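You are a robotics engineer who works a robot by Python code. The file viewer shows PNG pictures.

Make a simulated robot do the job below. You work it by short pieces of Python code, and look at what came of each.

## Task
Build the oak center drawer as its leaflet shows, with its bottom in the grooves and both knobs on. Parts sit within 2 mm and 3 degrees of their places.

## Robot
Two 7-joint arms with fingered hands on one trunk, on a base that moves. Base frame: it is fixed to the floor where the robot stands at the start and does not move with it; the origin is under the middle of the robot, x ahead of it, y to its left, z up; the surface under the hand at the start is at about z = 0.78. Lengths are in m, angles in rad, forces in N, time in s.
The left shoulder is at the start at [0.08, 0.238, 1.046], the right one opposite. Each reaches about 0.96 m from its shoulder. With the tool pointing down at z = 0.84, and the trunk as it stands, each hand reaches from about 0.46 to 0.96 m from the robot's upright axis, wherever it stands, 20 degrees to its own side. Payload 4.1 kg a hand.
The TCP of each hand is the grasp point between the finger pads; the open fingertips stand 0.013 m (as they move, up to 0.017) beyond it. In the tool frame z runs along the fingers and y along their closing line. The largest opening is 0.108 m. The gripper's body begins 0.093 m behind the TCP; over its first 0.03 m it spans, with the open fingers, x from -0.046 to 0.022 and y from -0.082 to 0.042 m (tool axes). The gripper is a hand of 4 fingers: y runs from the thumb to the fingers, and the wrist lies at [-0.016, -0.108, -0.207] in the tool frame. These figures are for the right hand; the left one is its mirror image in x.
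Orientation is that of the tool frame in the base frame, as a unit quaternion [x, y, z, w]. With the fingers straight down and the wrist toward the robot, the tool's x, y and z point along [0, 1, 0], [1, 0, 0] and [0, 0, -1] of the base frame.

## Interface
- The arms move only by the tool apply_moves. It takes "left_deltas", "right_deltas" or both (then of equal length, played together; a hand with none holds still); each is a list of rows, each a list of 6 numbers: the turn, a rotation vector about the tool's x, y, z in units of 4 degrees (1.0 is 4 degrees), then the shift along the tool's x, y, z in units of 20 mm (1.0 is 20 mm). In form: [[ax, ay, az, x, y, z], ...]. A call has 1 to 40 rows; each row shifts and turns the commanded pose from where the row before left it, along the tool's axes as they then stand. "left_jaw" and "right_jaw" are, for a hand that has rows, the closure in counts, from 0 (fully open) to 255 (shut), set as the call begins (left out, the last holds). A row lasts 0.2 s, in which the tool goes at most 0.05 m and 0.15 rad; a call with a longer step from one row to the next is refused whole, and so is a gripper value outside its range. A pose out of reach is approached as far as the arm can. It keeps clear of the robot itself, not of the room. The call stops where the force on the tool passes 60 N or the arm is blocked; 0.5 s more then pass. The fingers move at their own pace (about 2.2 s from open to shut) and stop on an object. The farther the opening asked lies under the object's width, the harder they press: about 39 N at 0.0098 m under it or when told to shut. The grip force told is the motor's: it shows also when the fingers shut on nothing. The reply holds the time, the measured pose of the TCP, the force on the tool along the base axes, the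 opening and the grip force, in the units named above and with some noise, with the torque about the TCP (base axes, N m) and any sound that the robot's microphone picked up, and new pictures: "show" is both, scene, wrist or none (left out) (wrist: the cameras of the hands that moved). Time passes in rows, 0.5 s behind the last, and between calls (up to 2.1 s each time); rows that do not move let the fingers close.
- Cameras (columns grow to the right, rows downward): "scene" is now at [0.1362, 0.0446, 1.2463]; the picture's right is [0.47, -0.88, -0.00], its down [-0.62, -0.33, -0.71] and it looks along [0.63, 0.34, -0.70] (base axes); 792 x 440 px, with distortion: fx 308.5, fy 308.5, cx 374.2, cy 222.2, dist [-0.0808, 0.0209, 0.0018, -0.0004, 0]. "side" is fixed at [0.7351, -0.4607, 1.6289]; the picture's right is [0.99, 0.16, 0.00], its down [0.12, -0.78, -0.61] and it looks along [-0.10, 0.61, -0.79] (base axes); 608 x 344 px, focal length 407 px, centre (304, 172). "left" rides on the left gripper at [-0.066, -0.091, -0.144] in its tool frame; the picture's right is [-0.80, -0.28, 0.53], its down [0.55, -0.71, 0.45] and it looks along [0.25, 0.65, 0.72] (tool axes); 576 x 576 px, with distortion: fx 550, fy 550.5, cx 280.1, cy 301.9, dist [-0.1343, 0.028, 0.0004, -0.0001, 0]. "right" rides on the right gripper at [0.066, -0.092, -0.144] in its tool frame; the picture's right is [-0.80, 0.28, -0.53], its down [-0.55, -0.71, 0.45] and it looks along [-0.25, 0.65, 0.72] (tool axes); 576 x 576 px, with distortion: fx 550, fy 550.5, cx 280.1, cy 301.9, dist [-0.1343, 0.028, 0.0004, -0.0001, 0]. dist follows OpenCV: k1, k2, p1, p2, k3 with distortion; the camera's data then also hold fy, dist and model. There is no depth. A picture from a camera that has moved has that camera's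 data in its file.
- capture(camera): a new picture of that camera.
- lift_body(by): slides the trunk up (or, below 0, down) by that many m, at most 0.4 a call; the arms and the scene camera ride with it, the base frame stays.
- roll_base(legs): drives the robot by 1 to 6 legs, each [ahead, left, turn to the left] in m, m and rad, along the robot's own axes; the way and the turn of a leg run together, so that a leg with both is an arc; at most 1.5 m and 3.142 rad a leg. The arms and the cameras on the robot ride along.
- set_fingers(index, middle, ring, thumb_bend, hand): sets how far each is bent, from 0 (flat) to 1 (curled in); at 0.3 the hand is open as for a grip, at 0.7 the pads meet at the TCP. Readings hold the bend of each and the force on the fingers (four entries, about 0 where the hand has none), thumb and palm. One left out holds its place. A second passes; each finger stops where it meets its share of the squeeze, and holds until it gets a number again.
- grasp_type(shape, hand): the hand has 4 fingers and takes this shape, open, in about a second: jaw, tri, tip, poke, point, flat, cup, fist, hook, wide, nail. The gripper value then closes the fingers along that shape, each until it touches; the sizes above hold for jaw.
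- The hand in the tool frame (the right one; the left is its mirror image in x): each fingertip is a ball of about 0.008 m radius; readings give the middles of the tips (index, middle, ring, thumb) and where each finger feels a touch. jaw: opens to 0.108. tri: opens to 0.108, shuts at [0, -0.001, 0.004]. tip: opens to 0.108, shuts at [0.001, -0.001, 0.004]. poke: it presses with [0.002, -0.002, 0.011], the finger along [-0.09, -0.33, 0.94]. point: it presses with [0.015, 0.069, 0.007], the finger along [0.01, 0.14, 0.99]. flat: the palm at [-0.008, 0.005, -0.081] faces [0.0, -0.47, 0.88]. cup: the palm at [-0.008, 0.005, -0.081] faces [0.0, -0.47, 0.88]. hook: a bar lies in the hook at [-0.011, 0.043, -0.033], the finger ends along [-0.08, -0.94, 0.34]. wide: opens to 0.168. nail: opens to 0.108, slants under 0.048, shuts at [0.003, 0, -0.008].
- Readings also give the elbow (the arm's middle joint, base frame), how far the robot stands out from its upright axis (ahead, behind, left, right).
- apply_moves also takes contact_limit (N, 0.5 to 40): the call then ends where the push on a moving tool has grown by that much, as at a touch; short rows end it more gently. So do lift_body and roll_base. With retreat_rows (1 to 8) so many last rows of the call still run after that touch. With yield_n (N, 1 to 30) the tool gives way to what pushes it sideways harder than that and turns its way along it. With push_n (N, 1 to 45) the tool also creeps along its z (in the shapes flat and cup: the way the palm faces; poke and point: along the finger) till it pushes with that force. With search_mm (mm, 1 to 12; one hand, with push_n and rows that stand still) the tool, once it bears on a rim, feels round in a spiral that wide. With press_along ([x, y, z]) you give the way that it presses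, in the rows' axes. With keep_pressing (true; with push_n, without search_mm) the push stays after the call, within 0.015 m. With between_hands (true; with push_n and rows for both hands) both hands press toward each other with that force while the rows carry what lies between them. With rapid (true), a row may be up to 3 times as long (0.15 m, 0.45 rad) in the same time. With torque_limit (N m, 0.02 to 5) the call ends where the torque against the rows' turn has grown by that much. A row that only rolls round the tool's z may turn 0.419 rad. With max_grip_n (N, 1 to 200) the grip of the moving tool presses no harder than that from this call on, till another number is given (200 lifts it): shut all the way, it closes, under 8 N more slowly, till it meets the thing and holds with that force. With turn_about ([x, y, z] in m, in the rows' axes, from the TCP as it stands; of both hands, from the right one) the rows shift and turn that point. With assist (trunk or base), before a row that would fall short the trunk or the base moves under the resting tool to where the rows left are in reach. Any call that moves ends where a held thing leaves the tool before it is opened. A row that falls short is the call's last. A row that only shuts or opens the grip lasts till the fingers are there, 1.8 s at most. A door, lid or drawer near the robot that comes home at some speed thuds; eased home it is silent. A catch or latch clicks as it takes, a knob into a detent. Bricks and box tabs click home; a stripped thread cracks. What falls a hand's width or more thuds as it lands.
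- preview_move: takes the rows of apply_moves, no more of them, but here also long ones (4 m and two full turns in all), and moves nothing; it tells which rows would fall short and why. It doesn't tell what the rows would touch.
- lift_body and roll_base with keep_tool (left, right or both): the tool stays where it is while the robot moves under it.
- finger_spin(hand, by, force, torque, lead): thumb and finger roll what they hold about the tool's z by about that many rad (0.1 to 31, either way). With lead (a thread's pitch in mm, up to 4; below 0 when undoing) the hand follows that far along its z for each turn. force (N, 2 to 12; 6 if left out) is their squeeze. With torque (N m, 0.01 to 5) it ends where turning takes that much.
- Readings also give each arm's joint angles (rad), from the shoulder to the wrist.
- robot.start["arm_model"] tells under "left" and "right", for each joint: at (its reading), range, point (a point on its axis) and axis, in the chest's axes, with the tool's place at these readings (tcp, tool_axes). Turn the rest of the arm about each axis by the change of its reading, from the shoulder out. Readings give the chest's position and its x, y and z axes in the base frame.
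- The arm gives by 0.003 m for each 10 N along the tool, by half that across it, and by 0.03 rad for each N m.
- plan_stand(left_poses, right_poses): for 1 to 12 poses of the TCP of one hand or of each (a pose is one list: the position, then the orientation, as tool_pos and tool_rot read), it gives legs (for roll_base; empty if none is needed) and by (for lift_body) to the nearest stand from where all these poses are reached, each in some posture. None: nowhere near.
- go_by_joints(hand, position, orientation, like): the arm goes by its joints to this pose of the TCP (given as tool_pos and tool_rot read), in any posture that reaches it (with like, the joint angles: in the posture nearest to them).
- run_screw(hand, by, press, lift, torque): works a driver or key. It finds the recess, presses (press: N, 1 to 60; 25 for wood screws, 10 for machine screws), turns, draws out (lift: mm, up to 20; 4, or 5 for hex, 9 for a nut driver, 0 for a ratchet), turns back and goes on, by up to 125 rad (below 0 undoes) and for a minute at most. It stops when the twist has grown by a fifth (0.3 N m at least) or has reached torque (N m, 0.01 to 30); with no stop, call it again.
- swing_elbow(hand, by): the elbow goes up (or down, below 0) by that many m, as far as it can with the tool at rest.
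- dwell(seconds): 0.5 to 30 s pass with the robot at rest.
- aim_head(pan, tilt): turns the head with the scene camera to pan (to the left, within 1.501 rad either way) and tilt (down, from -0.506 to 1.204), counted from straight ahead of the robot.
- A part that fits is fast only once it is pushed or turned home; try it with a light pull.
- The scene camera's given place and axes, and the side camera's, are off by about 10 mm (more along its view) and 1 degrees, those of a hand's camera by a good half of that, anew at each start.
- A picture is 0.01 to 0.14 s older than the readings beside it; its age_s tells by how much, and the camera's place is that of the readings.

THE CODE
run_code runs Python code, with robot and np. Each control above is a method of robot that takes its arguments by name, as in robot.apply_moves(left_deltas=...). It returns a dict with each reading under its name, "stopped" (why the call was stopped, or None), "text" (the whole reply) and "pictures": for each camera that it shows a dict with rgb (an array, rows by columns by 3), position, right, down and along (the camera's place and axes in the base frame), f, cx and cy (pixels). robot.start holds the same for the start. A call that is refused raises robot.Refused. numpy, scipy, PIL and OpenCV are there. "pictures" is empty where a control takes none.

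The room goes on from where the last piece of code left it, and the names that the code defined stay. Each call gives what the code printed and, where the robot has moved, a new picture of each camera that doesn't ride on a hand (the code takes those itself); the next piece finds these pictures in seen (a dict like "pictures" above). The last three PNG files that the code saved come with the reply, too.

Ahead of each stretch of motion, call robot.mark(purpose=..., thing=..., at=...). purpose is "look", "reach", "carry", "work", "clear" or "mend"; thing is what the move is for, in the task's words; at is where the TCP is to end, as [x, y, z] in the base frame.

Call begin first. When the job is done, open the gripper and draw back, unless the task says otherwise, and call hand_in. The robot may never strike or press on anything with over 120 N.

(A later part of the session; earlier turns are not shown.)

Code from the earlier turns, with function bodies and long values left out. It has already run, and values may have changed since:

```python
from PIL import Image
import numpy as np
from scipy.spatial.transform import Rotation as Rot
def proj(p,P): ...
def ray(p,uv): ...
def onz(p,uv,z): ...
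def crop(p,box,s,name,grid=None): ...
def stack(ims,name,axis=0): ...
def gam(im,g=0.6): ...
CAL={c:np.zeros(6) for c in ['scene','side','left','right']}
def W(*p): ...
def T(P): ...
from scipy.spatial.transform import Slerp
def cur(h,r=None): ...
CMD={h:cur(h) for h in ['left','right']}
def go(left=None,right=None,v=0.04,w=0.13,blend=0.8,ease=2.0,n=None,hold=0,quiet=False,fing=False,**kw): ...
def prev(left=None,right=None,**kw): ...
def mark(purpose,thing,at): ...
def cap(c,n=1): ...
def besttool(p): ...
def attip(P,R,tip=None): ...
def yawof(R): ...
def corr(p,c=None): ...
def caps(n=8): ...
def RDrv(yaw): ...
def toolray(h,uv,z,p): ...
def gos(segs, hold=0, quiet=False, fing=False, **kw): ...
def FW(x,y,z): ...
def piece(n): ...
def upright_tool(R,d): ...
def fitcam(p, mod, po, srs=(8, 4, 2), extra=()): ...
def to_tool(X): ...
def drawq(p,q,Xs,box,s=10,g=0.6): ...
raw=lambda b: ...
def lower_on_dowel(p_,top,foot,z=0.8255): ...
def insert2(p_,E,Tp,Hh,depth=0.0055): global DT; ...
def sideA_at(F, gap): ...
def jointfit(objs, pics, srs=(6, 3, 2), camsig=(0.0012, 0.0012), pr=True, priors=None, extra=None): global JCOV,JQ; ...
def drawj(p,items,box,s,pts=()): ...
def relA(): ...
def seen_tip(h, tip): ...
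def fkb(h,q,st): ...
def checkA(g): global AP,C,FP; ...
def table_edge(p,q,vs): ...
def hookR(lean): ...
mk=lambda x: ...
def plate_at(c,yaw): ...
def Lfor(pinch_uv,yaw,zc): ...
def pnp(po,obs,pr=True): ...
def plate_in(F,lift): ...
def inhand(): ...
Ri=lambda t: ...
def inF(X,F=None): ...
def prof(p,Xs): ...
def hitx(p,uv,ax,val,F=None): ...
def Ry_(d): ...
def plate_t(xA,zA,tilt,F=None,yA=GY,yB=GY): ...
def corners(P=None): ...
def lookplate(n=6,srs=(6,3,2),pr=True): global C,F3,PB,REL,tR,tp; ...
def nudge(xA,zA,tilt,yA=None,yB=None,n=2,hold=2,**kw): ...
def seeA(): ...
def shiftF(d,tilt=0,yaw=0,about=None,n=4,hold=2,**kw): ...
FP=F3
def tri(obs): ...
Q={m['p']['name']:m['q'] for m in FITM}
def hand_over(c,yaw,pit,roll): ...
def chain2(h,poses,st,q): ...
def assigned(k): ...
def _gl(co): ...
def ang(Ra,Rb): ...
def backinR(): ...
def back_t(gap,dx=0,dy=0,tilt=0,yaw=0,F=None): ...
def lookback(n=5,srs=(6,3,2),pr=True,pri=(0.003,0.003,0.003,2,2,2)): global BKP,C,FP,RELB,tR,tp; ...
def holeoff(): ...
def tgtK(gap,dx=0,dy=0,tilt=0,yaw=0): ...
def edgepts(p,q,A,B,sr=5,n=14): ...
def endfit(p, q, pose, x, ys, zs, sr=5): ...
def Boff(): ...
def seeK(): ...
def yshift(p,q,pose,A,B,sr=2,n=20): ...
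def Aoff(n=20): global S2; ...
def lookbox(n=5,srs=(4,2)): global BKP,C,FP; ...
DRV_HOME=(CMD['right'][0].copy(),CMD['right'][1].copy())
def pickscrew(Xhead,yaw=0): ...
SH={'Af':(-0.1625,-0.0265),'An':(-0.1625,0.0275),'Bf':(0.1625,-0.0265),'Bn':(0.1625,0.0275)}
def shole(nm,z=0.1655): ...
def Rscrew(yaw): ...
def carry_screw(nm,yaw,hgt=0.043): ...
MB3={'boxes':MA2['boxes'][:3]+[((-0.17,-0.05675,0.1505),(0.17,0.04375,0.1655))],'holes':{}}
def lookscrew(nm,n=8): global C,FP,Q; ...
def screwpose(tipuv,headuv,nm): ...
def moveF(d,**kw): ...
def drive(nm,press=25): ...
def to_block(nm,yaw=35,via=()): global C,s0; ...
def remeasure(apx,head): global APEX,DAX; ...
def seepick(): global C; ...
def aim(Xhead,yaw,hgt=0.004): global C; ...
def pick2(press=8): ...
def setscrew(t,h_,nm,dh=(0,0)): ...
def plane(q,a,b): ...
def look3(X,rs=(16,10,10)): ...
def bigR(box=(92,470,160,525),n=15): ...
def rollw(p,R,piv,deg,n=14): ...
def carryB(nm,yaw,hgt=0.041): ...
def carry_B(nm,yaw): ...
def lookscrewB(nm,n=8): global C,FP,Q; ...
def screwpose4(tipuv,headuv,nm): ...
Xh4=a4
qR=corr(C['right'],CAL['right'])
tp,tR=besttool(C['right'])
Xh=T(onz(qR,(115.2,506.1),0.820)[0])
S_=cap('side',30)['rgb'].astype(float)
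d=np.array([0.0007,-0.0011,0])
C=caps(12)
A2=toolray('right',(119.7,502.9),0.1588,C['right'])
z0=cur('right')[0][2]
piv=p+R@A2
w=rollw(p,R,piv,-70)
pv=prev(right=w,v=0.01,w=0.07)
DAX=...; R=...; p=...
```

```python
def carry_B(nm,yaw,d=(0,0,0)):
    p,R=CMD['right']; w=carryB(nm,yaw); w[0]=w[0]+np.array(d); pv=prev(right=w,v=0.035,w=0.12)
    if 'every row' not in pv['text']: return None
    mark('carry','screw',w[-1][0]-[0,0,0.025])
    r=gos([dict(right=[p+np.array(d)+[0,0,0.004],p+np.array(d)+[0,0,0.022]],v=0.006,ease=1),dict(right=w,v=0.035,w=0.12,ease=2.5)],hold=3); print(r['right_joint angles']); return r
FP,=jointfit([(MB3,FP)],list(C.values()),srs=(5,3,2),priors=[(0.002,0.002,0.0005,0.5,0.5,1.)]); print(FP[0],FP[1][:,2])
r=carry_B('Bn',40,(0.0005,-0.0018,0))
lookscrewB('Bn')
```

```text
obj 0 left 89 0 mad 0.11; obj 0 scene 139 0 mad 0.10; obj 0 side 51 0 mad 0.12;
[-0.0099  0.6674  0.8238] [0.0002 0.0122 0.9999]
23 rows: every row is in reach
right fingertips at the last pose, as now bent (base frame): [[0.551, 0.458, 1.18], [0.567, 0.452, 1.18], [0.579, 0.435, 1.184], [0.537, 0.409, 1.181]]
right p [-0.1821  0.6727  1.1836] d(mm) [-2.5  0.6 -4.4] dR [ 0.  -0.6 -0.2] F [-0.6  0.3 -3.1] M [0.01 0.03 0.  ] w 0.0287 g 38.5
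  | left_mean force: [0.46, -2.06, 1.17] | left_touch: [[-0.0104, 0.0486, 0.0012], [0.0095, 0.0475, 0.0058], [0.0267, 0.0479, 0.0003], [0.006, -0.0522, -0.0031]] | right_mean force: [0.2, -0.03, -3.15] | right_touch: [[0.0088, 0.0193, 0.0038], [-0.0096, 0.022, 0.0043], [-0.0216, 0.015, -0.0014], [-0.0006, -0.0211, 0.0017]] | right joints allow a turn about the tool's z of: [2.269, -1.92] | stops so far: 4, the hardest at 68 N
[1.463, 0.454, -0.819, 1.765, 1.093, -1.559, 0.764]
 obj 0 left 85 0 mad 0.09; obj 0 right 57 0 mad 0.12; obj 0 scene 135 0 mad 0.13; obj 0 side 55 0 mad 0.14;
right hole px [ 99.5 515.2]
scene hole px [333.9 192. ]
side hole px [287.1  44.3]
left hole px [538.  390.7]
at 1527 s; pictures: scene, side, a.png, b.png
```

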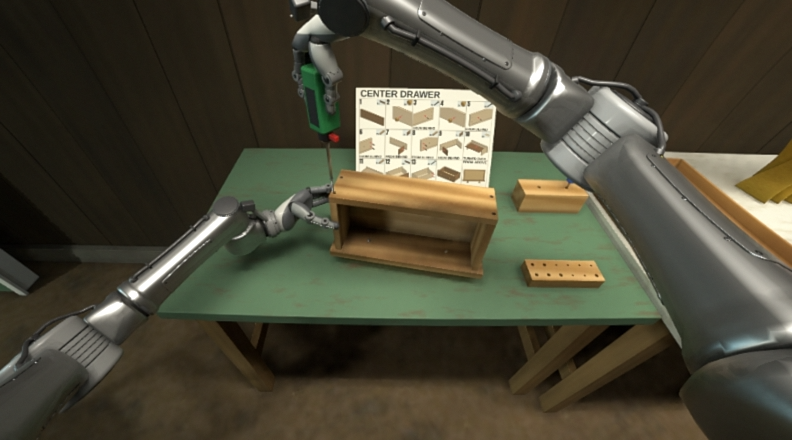

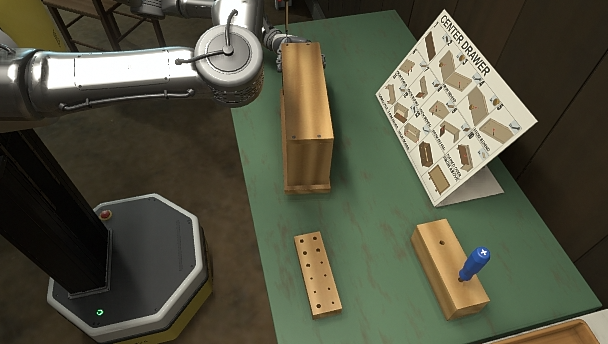

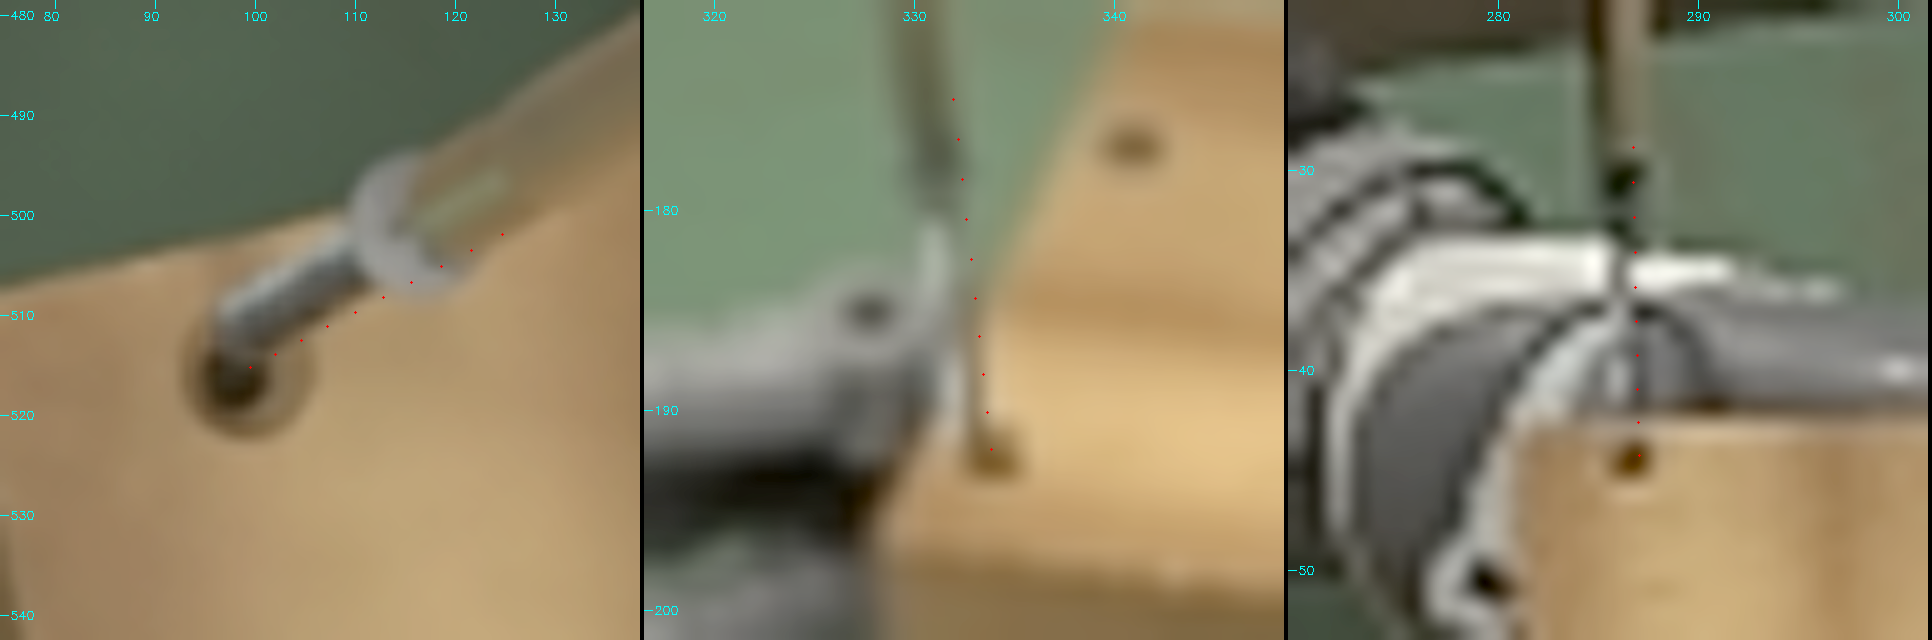

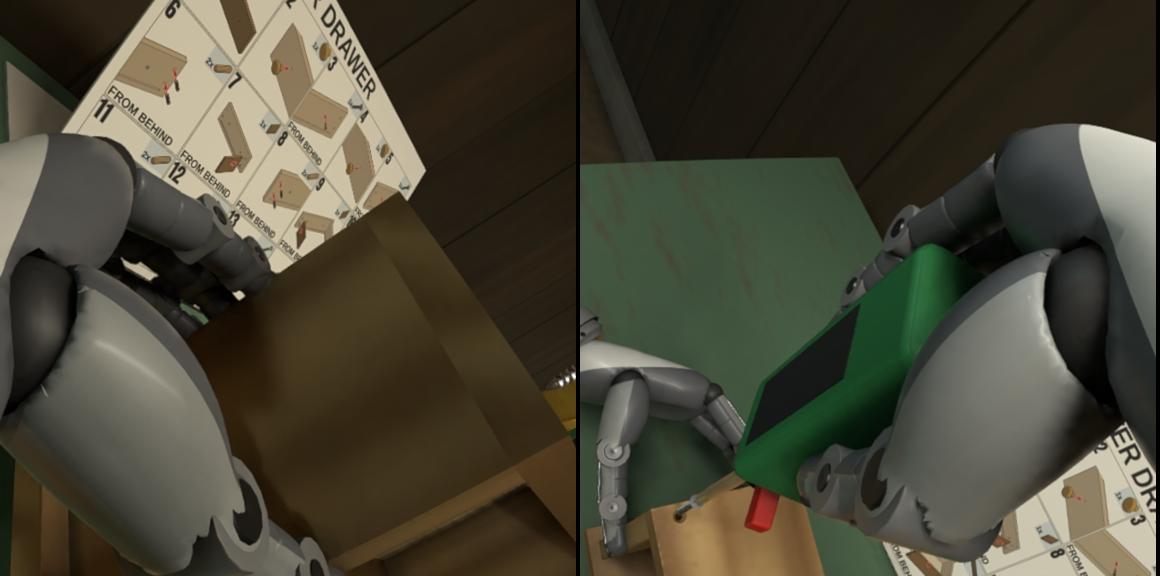

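```python
H=shole('Bn')
Image.fromarray(drawq(C['left'],Q['left'],[H+z*FP[1][:,2] for z in np.arange(0,0.046,0.005)],(510,350,576,420),14,0.6)).save('a.png')
t,h_=screwpose4([(97.7,511.7),(332.3,191.5),(286.3,43.2),None],[(116.5,501),(330.9,177.7),(286.1,30.5),None],'Bn')
print(proj(Q['left'],W(FW(*(np.r_[SH['Bn'],0.1655]+t)))))
```

```text
tip mm [2.3 1.6 2. ] [array([-0.6, -0.4]), array([0.2, 0.1]), array([ 0.1, -0.1])]
head mm [ 2.3  1.9 38.5] [array([-0. , -0.3]), array([ 0. , -0.2]), array([-0.1,  0.2])]
[[546.7883 388.2053]]
at 1527 s; pictures: a.png
```

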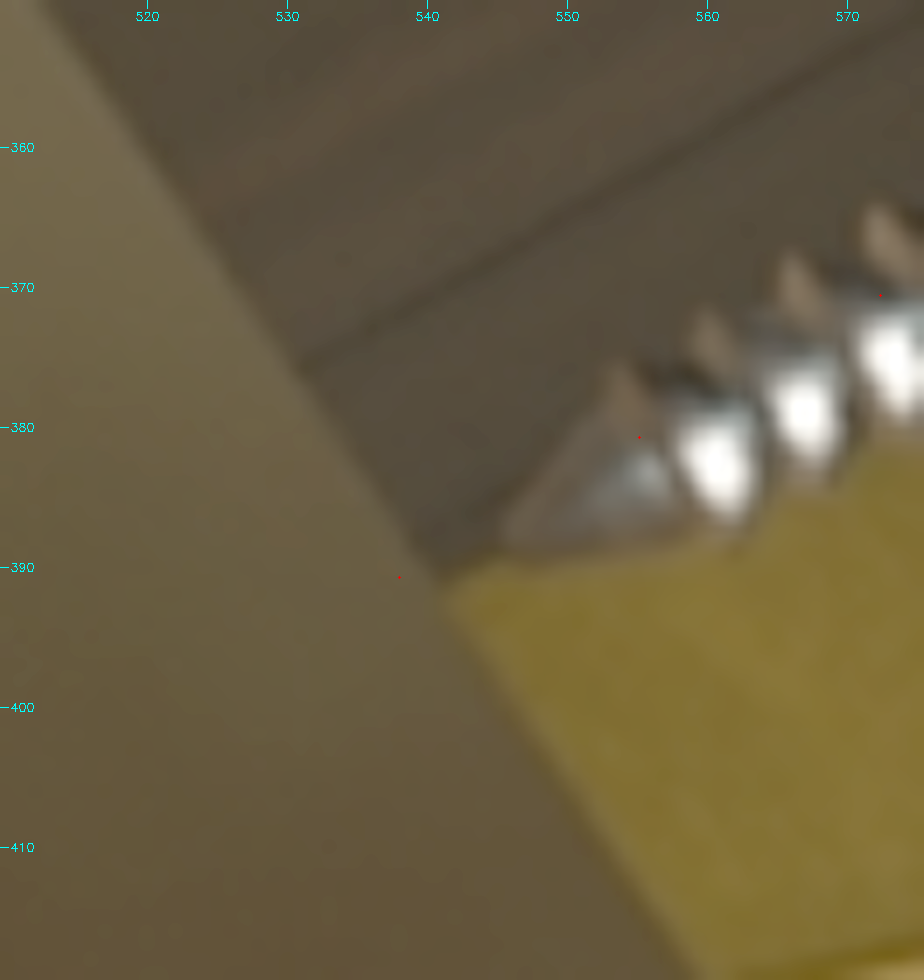

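```python
h_[2]=0.0378
e=setscrew(t,h_,'Bn')
lookscrewB('Bn')
```

```text
shift [ 0.0026  0.0013 -0.    ] gap 0.002799999999999997
STOPPED: stopped in row 13 (right hand): the force on the tool changed by as much as was asked; the commanded pose now lies on the row's line, as far along as the tool got
right p [-0.179   0.6728  1.1646] d(mm) [-2.  -0.3  0.5] dR [ 0.  -0.6 -0.2] F [-0.6 -0.3 -2.2] M [0.02 0.05 0.  ] w 0.0291 g 39.3
  | left_touch: [[-0.0105, 0.0479, 0.0014], [0.0089, 0.0486, 0.0053], [0.0261, 0.0473, 0.0003], [0.0056, -0.0521, -0.0032]] | right_touch: [[0.0079, 0.0203, 0.0039], [-0.0102, 0.0219, 0.0042], [-0.0223, 0.0147, -0.0007], [-0.0011, -0.0216, 0.0032]] | right joints allow a turn about the tool's z of: [2.443, -1.92] | stops so far: 4, the hardest at 68 N | stopped in row 13 (right hand): the force on the tool changed by as much as was asked; the commanded pose now lies on the row's line, as far along as the tool got
down 0.018999999999999906 expected 0.020799999999999996
 obj 0 left 86 0 mad 0.12; obj 0 right 60 0 mad 0.11; obj 0 scene 134 0 mad 0.12; obj 0 side 55 0 mad 0.13;
right hole px [105.5 504.5]
scene hole px [333.9 192. ]
side hole px [287.   44.3]
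left hole px [538.1 390.5]
at 1530 s; pictures: scene, side, a.png, b.png
```

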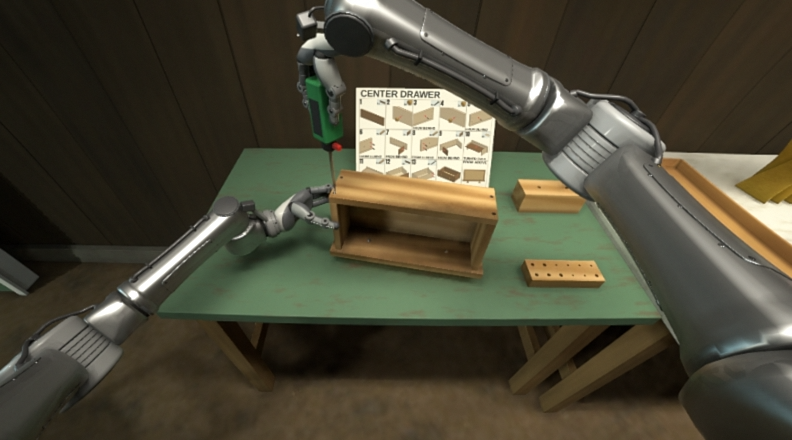

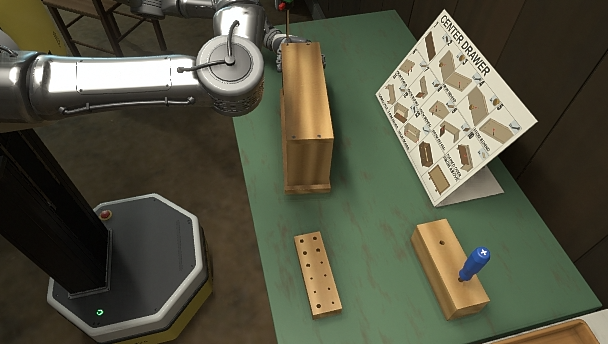

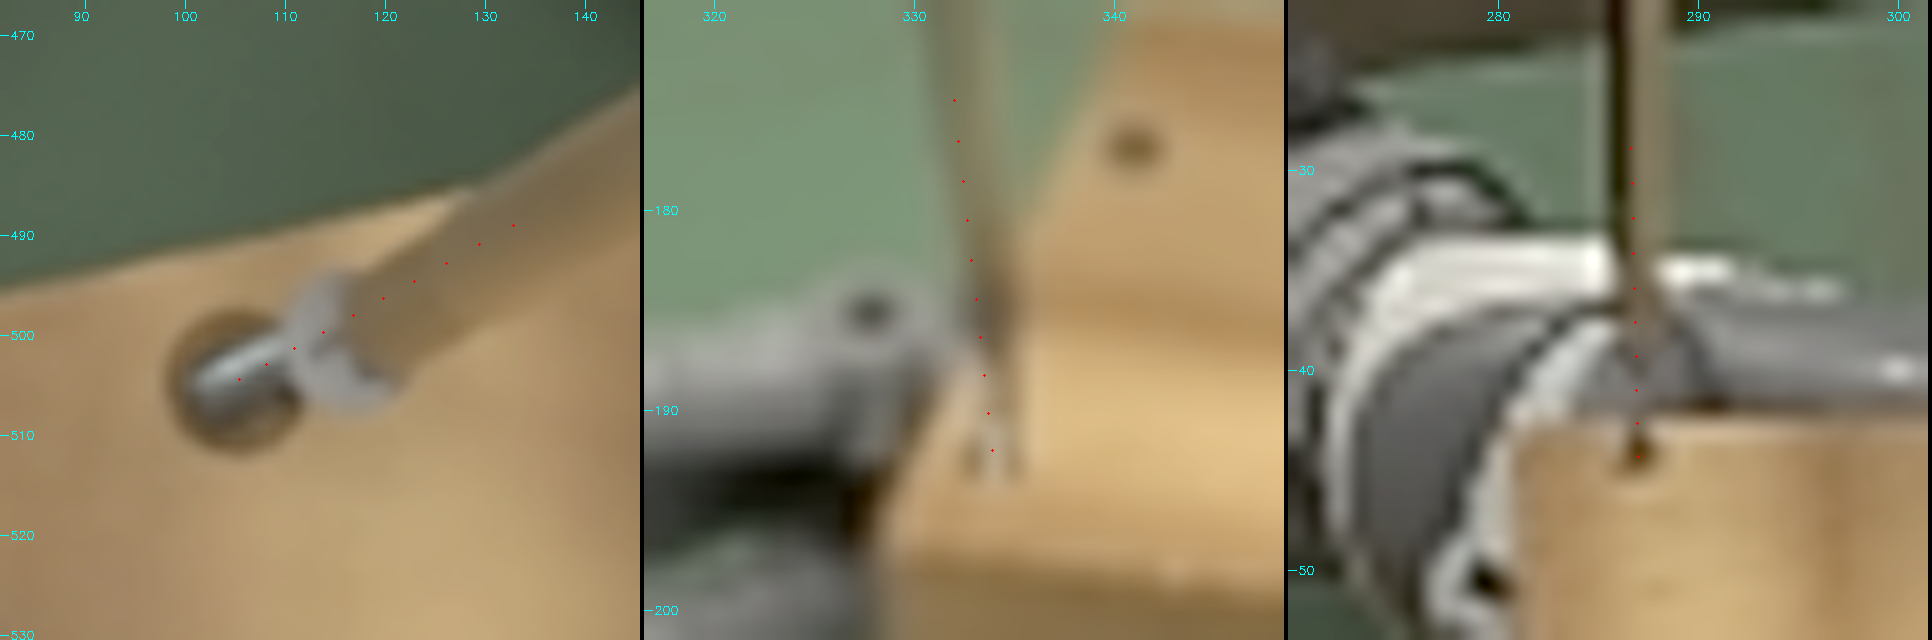

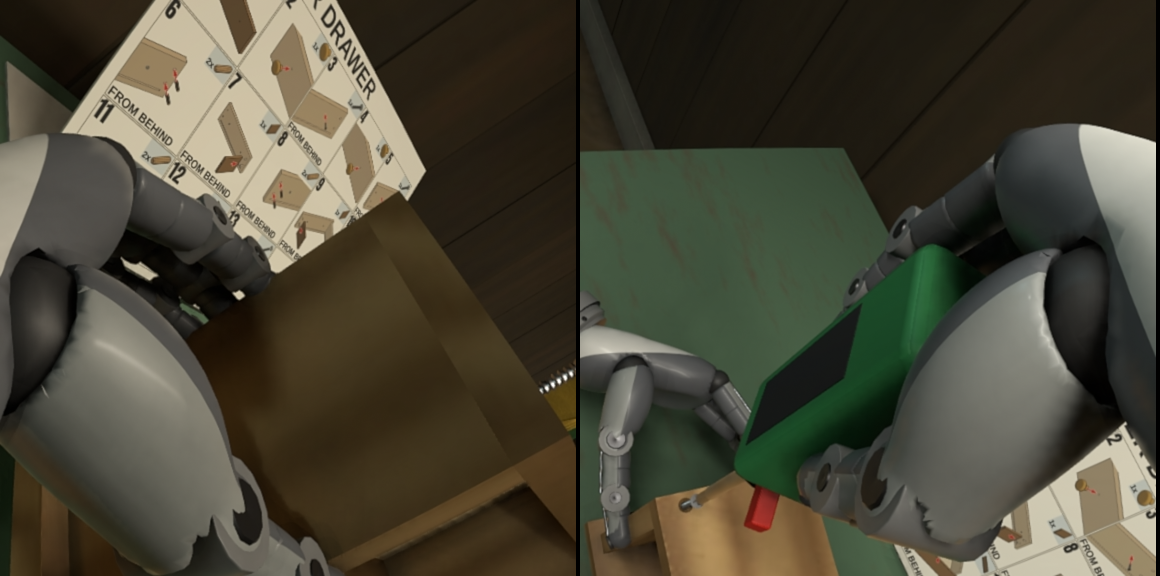

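```python
APEX=toolray('right',(116.4,500.7),0.1576,C['right']); DAX=APEX-[-0.005,-0.0017,0]; DAX/=np.linalg.norm(DAX); print(APEX)
r=drive('Bn')
lookscrewB('Bn'); print(FP[0], yawof(FP[1]), FP[1][:,2])
```

```text
[-0.0008 -0.007   0.1576]
time 33.399999999999864 ['stops so far: 4, the hardest at 68 N', 'turned: 0.0', 'stopped: the driver has come to a stand: the screw is home, or wants a harder push']
yaw 41.44471140465742 apex over face [-1.3297 -1.8184  0.3429]
STOPPED: the driver has come to a stand: the screw is home, or wants a harder push
left p [-0.172   0.7061  0.9194] d(mm) [-0.3  0.   1.1] dR [-1.2  0.2 -0.3] F [0.8 1.3 0.8] M [-0.05  0.   -0.27] w 0.0949 g 29.8
  | left_touch: [[-0.0101, 0.0478, 0.0021], [0.009, 0.0484, 0.0048], [0.0261, 0.0489, -0.0003], [0.0058, -0.0524, -0.0038]] | right_touch: [[0.0102, 0.0203, 0.0044], [-0.0102, 0.0228, 0.0033], -, [-0.0002, -0.0208, 0.0024]] | stops so far: 4, the hardest at 68 N | turned: 0.0
 obj 0 left 86 0 mad 0.10; obj 0 right 56 0 mad 0.11; obj 0 scene 135 0 mad 0.13; obj 0 side 100 0 mad 0.16;
right hole px [111.6 499.9]
scene hole px [333.6 192.1]
side hole px [286.9  44.3]
left hole px [537.8 391.6]
[-0.0111  0.6648  0.8237] 168.36795288529112 [-0.0012  0.006   1.    ]
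at 1563 s; pictures: scene, side, a.png, b.png
```

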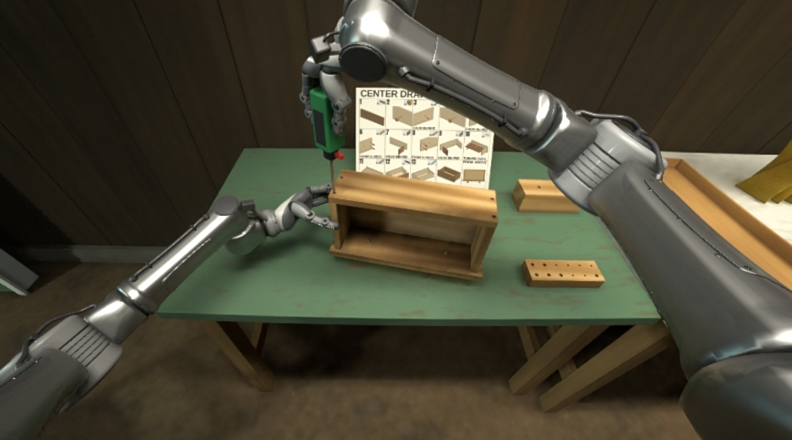

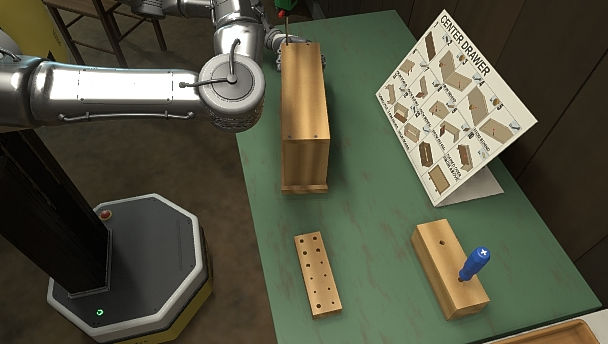

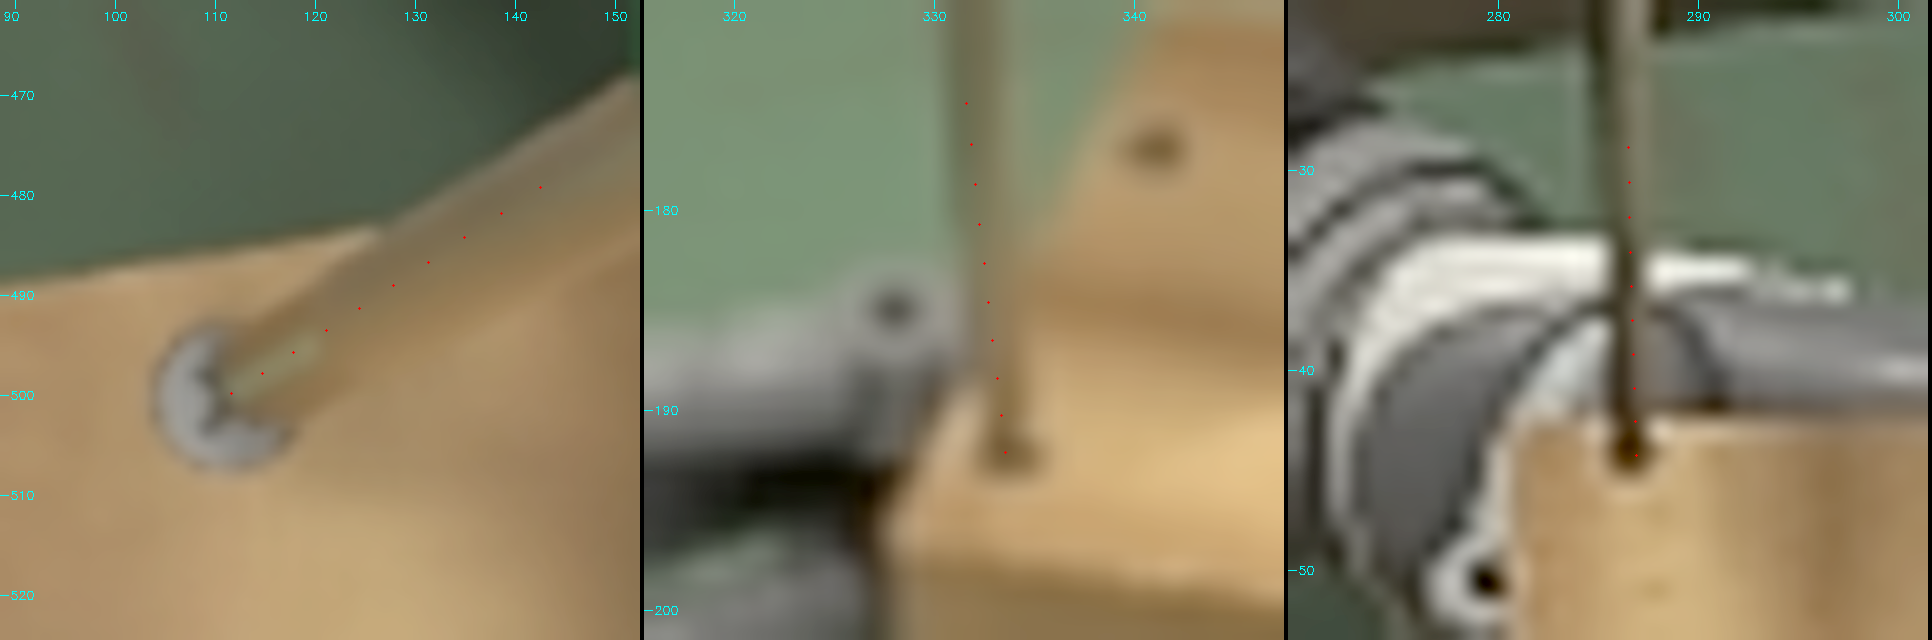

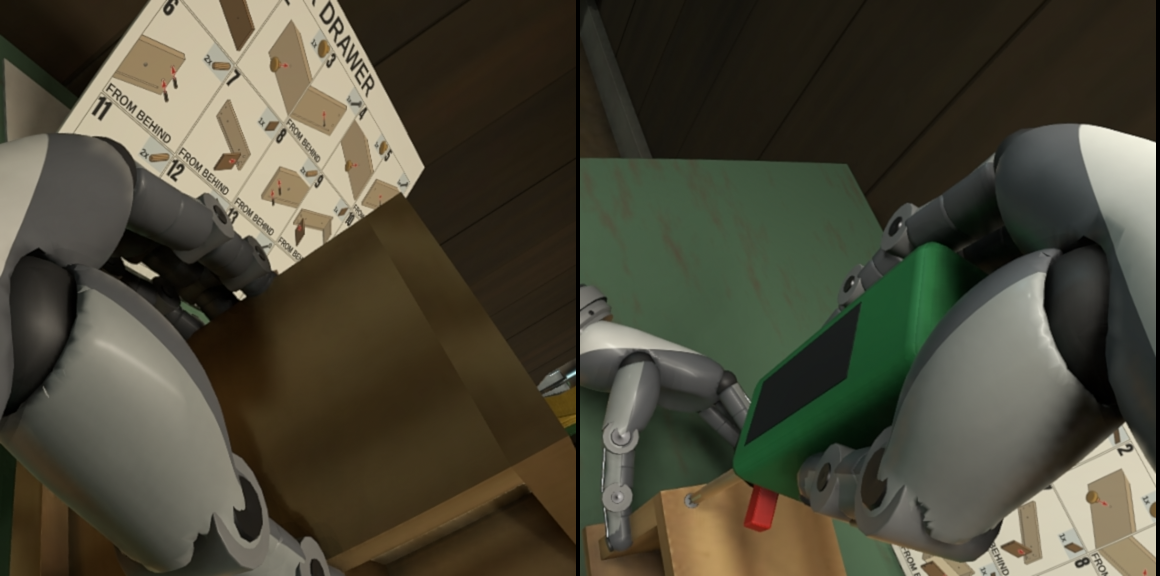

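```python
Image.fromarray(drawq(C['left'],Q['left'],[shole('Bn')],(510,350,576,420),12,0.6)).save('a.png')
stack([gam(crop(C['left'],(425,225,495,285),10,None,10),0.6)],'b.png',1)
zt=cur('right')[0][2]-shole('Bn')[2]; print(zt)
APEX=toolray('right',(111.3,500.0),0.1575,C['right']); DAX=APEX-[-0.005,-0.0017,0]; DAX/=np.linalg.norm(DAX); print(APEX,DAX,DRV_HOME)
CMD['right']=cur('right'); p,R=CMD['right']
HOLE=np.array([0.3898,0.8774,0.8507])
for yaw in (5,10,15):
    tg=attip(HOLE+[0,0,0.016],RDrv(yaw),APEX); Sl=Slerp([0,1],Rot.from_matrix([R,tg[1]]))
    w=[p+[0,0,0.025],(np.array([-0.11,0.68,1.19]),Sl(0.1).as_matrix()),(np.array([0.25,0.76,1.185]),Sl(0.7).as_matrix()),(np.r_[tg[0][:2]+[-0.012,-0.01],1.09],tg[1]),tg[0]+[0,0,0.025],tg,tg[0]-[0,0,0.085]]
    print(yaw); pv=prev(right=w,v=0.04)
```

```text
0.15817437508181875
[ 0.0019 -0.008   0.1575] [ 0.0437 -0.0399  0.9982] (array([0.3856, 0.88  , 0.9491]), array([[-0.9966, -0.0823,  0.    ],
       [-0.0823,  0.9966,  0.    ],
       [-0.    ,  0.    , -1.    ]]))
5
23 rows: every row is in reach
right fingertips at the last pose, as now bent (base frame): [[0.976, 0.018, 0.936], [0.988, 0.002, 0.936], [0.987, -0.021, 0.943], [0.938, -0.017, 0.937]]
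10
23 rows: every row is in reach
right fingertips at the last pose, as now bent (base frame): [[0.974, 0.019, 0.936], [0.987, 0.004, 0.936], [0.987, -0.019, 0.943], [0.939, -0.02, 0.937]]
15
23 rows: every row is in reach
right fingertips at the last pose, as now bent (base frame): [[0.971, 0.02, 0.936], [0.986, 0.006, 0.936], [0.988, -0.016, 0.942], [0.94, -0.021, 0.937]]
at 1563 s; pictures: scene, side, a.png, b.png
```

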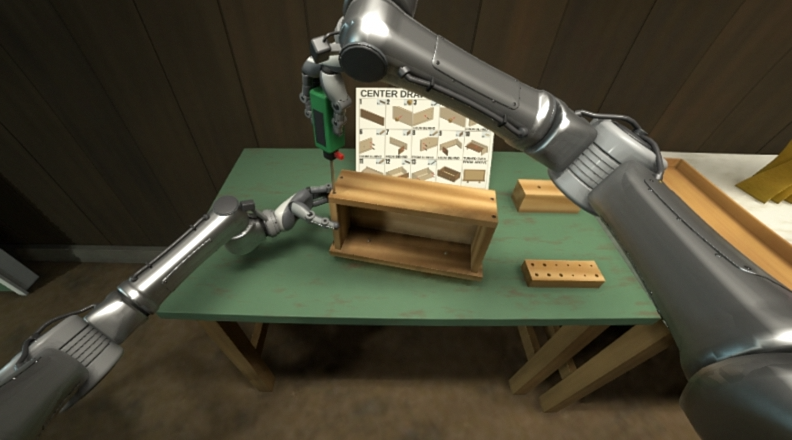

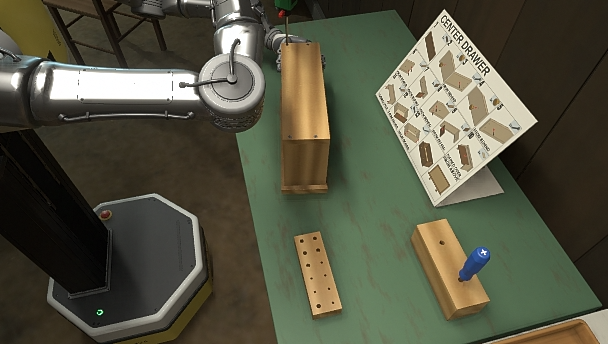

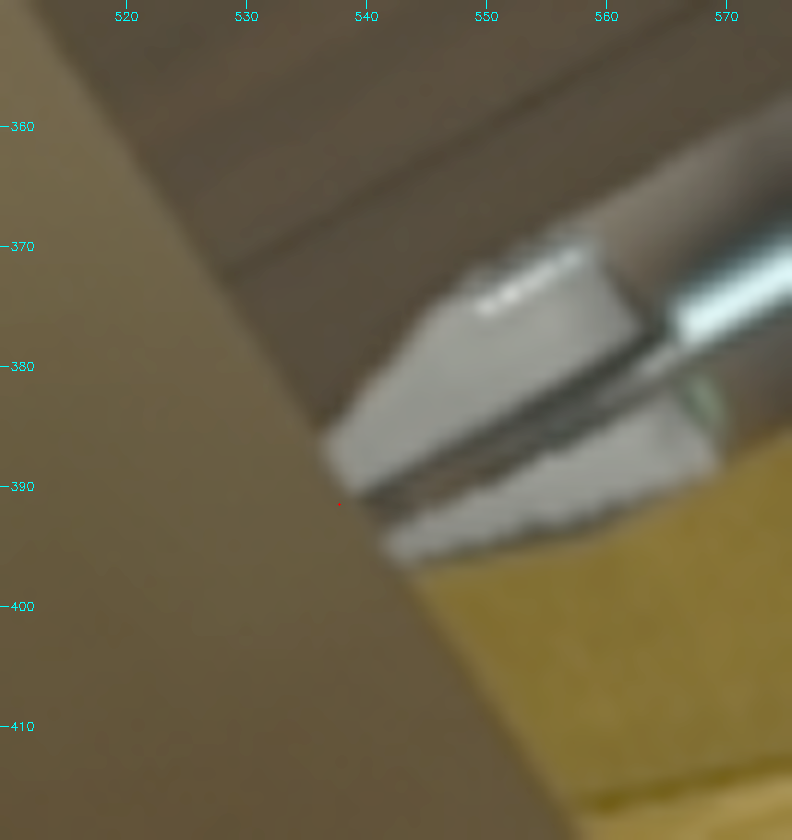

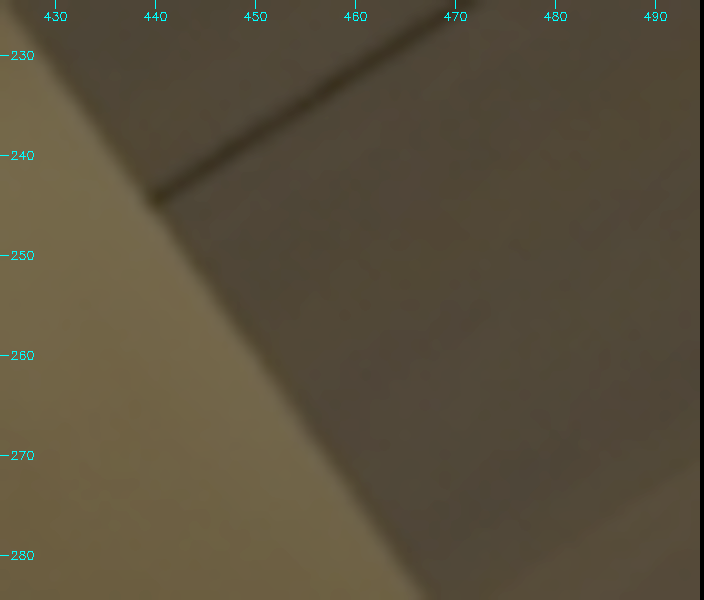

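```python
tg=attip(HOLE+[0,0,0.016],RDrv(6),APEX); Sl=Slerp([0,1],Rot.from_matrix([R,tg[1]]))
w=[p+[0,0,0.025],(np.array([-0.11,0.68,1.19]),Sl(0.1).as_matrix()),(np.array([0.25,0.76,1.185]),Sl(0.7).as_matrix()),(np.r_[tg[0][:2]+[-0.012,-0.01],1.09],tg[1]),tg[0]+[0,0,0.025],tg]
pv=prev(right=w,v=0.035)
if 'every row' in pv['text']:
    mark('carry','electric screwdriver',tg[0]-[0,0,0.078])
    r=go(right=w,v=0.035,ease=2.5,hold=3)
    C=caps(10); look3(W(HOLE+[0,0,0.008]),(32,16,16)); Image.fromarray(C['right']['rgb']).save('b.png')
```

```text
23 rows: every row is in reach
right fingertips at the last pose, as now bent (base frame): [[0.976, 0.018, 1.022], [0.988, 0.002, 1.022], [0.987, -0.02, 1.028], [0.939, -0.018, 1.022]]
right p [0.3828 0.8808 1.0269] d(mm) [-1.8  2.2  2.6] dR [ 0.1 -0.2  0.1] F [ 1.  -0.8 -2.9] M [0.06 0.03 0.  ] w 0.0287 g 38.9
  | left_mean force: [-1.28, 1.78, 1.25] | left_touch: [[-0.01, 0.0477, 0.002], [0.0099, 0.0477, 0.0049], [0.0273, 0.0481, 0.0016], [0.0063, -0.0515, -0.0049]] | right_mean force: [0.12, 0.07, -3.09] | right_touch: [[0.0101, 0.0207, 0.0041], [-0.0106, 0.0219, 0.0041], [-0.0217, 0.0154, -0.0014], [-0.0017, -0.0209, 0.0017]] | right joints allow a turn about the tool's z of: [1.396, -0.349] | stops so far: 4, the hardest at 68 N
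right [105.1 508.4] (73, 476, 137, 540)
scene [538.3 186.6] (522, 170, 554, 202)
side [442.5 240.4] (426, 224, 458, 256)
at 1570 s; pictures: scene, side, a.png, b.png
```

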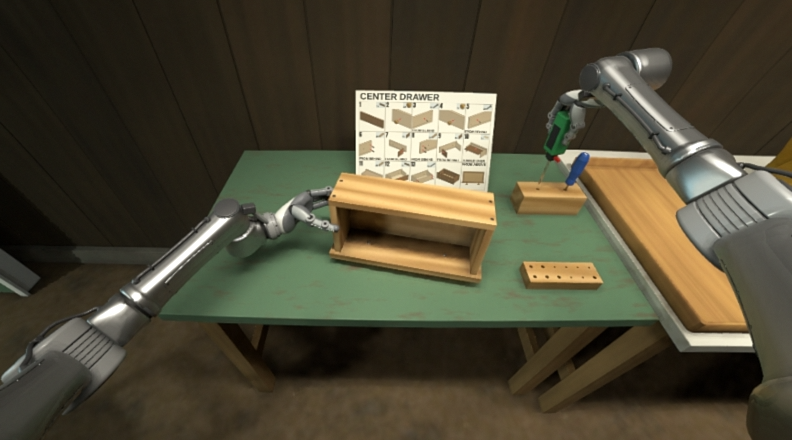

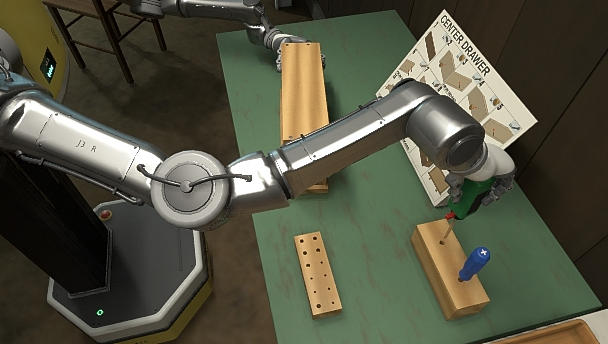

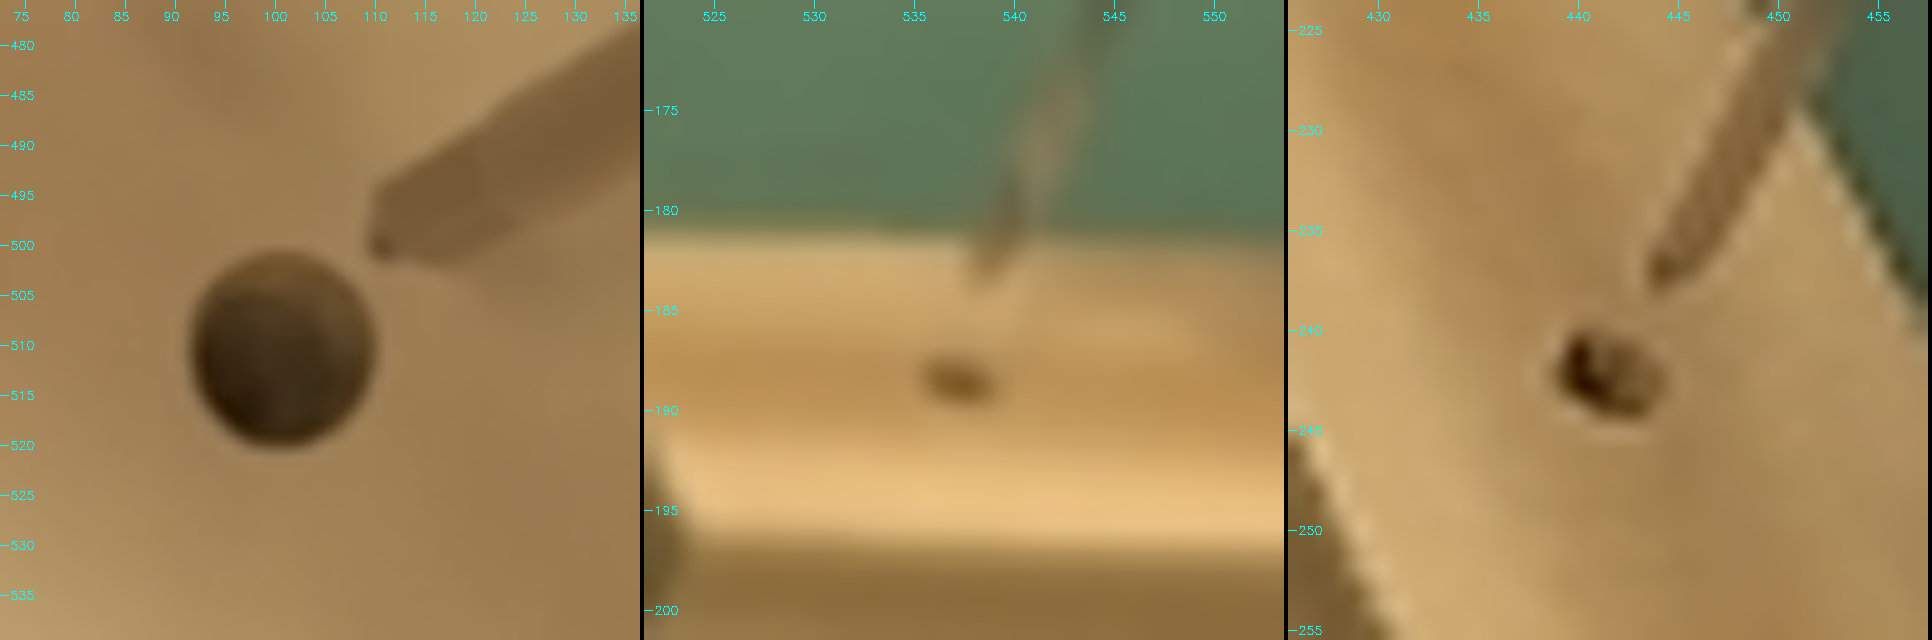

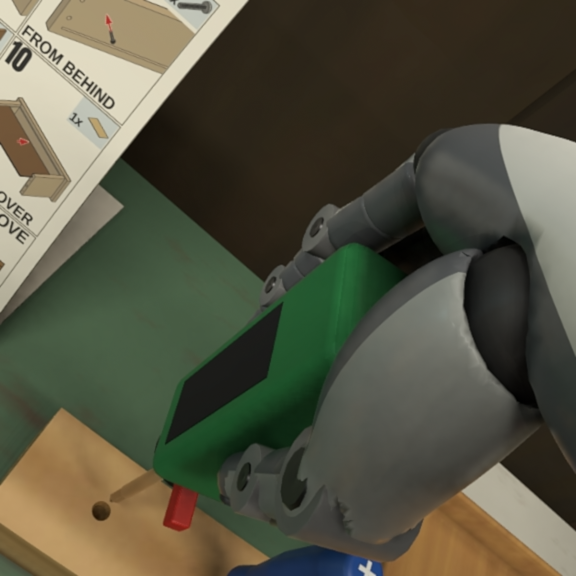

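```python
q3=[corr(C['right'],CAL['right']),corr(C['scene']),corr(C['side'])]
Xa,e=tri(list(zip(q3,[(110.3,500.4),(538.6,183.6),(443.9,237.9)]))); print(Xa,e)
Xo,e=tri(list(zip(q3,[(100.7,510.5),(537.3,188.6),(441.6,242.3)]))); print(Xo,e); print((Xa-Xo)*1000)
print((Xa-T(onz(q3[0],(100.7,510.5),Xo[2])[0]))*1000)
def plane(q,a,b):
    d1=T(ray(q,np.array(a,float))[0]); d2=T(ray(q,np.array(b,float))[0]); n=np.cross(d1,d2); return n/np.linalg.norm(n)
ns=[plane(q3[0],(114,498),(135,486)),plane(q3[1],(539,182.5),(544.3,171)),plane(q3[2],(444.5,237),(451.7,224.5))]
U,S_,Vt=np.linalg.svd(np.array(ns)); print(Vt[2],S_, cur('right')[1]@DAX)
stack([gam(crop(C['scene'],(520,85,610,215),6,None,10),0.8),gam(crop(C['side'],(420,160,520,290),6,None,10),0.8)],'a.png',1)
```

```text
[0.3883 0.8794 0.8673] [array([-0. ,  0.6]), array([0. , 0.2]), array([ 0.3, -0.3])]
[0.39   0.8777 0.8506] [array([0.1, 0. ]), array([0. , 0.1]), array([ 0. , -0.1])]
[-1.6928  1.7243 16.7429]
[-1.6429  1.7418 16.7429]
[ 0.0081 -0.0078 -0.9999] [1.4756 0.9069 0.0099] [ 0.0036  0.0021 -1.    ]
at 1570 s; pictures: a.png
```

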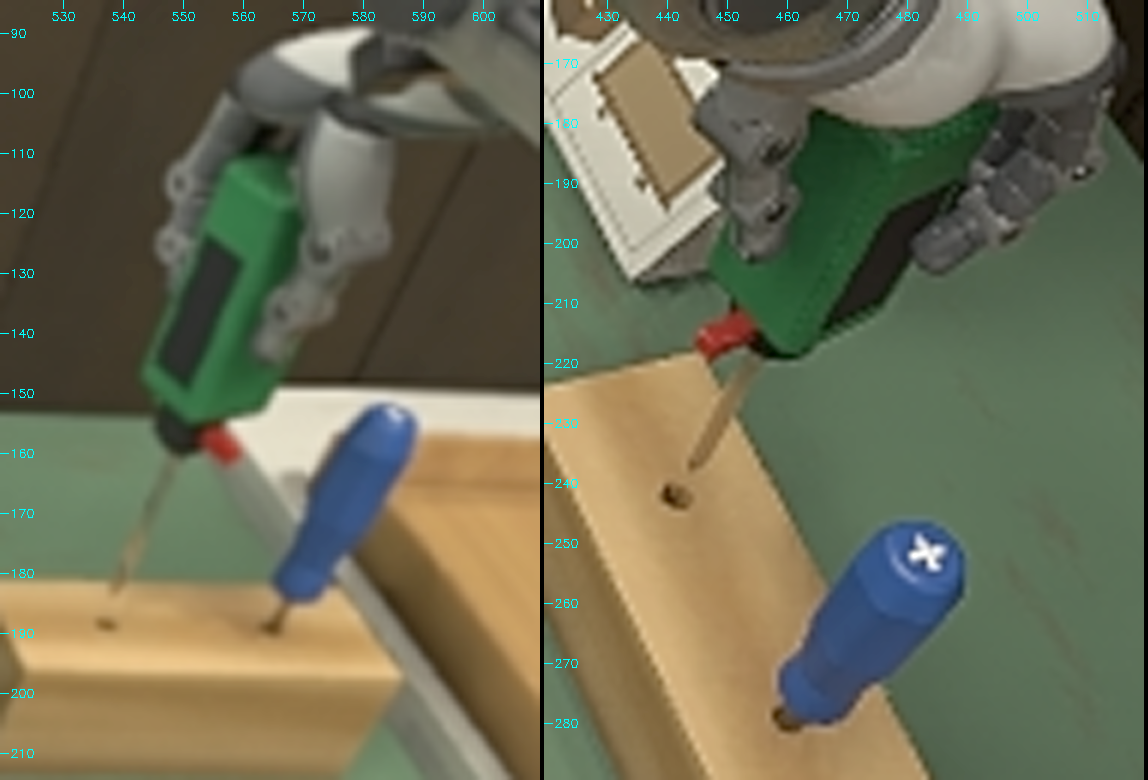

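```python
p,R=CMD['right']; d=np.array([0.0017,-0.0017,0]); z0=cur('right')[0][2]
w=[p+d-[0,0,0.010],p+d-[0,0,0.090]]
pv=prev(right=w,v=0.005)
if 'every row' in pv['text']:
    mark('carry','electric screwdriver',p+d-[0,0,0.08])
    r=go(right=w,v=0.0045,ease=1,blend=0.3,contact_limit=4); print('down',z0-cur('right')[0][2])
    C=caps(8)
    stack([gam(crop(C['scene'],(510,110,610,215),7,None,10),0.8),gam(crop(C['side'],(410,180,510,290),7,None,10),0.8)],'a.png',1); Image.fromarray(C['right']['rgb']).save('b.png')
```

```text
21 rows: every row is in reach
right fingertips at the last pose, as now bent (base frame): [[0.975, 0.015, 0.932], [0.988, -0.001, 0.932], [0.986, -0.022, 0.938], [0.937, -0.02, 0.933]]
STOPPED: stopped in row 21 (right hand): the force on the tool changed by as much as was asked; the commanded pose now lies on the row's line, as far along as the tool got
right p [0.3842 0.8764 0.9452] d(mm) [-2.2 -0.5 10.9] dR [ 0.1 -0.2 -0. ] F [1.6 0.6 0. ] M [ 0.02 -0.02 -0.03] w 0.0285 g 39.4
  | left_touch: [[-0.0092, 0.0483, 0.0014], [0.0096, 0.0481, 0.0048], [0.0276, 0.0489, 0.0018], [0.0058, -0.0515, -0.0036]] | right_touch: [[0.0093, 0.0201, 0.004], [-0.009, 0.0226, 0.0047], [-0.0213, 0.015, -0.0015], [-0.0014, -0.0217, 0.002]] | right joints allow a turn about the tool's z of: [1.396, -0.349] | stops so far: 4, the hardest at 68 N | stopped in row 21 (right hand): the force on the tool changed by as much as was asked; the commanded pose now lies on the row's line, as far along as the tool got
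down 0.08169999999999988
at 1574 s; pictures: scene, side, a.png, b.png
```

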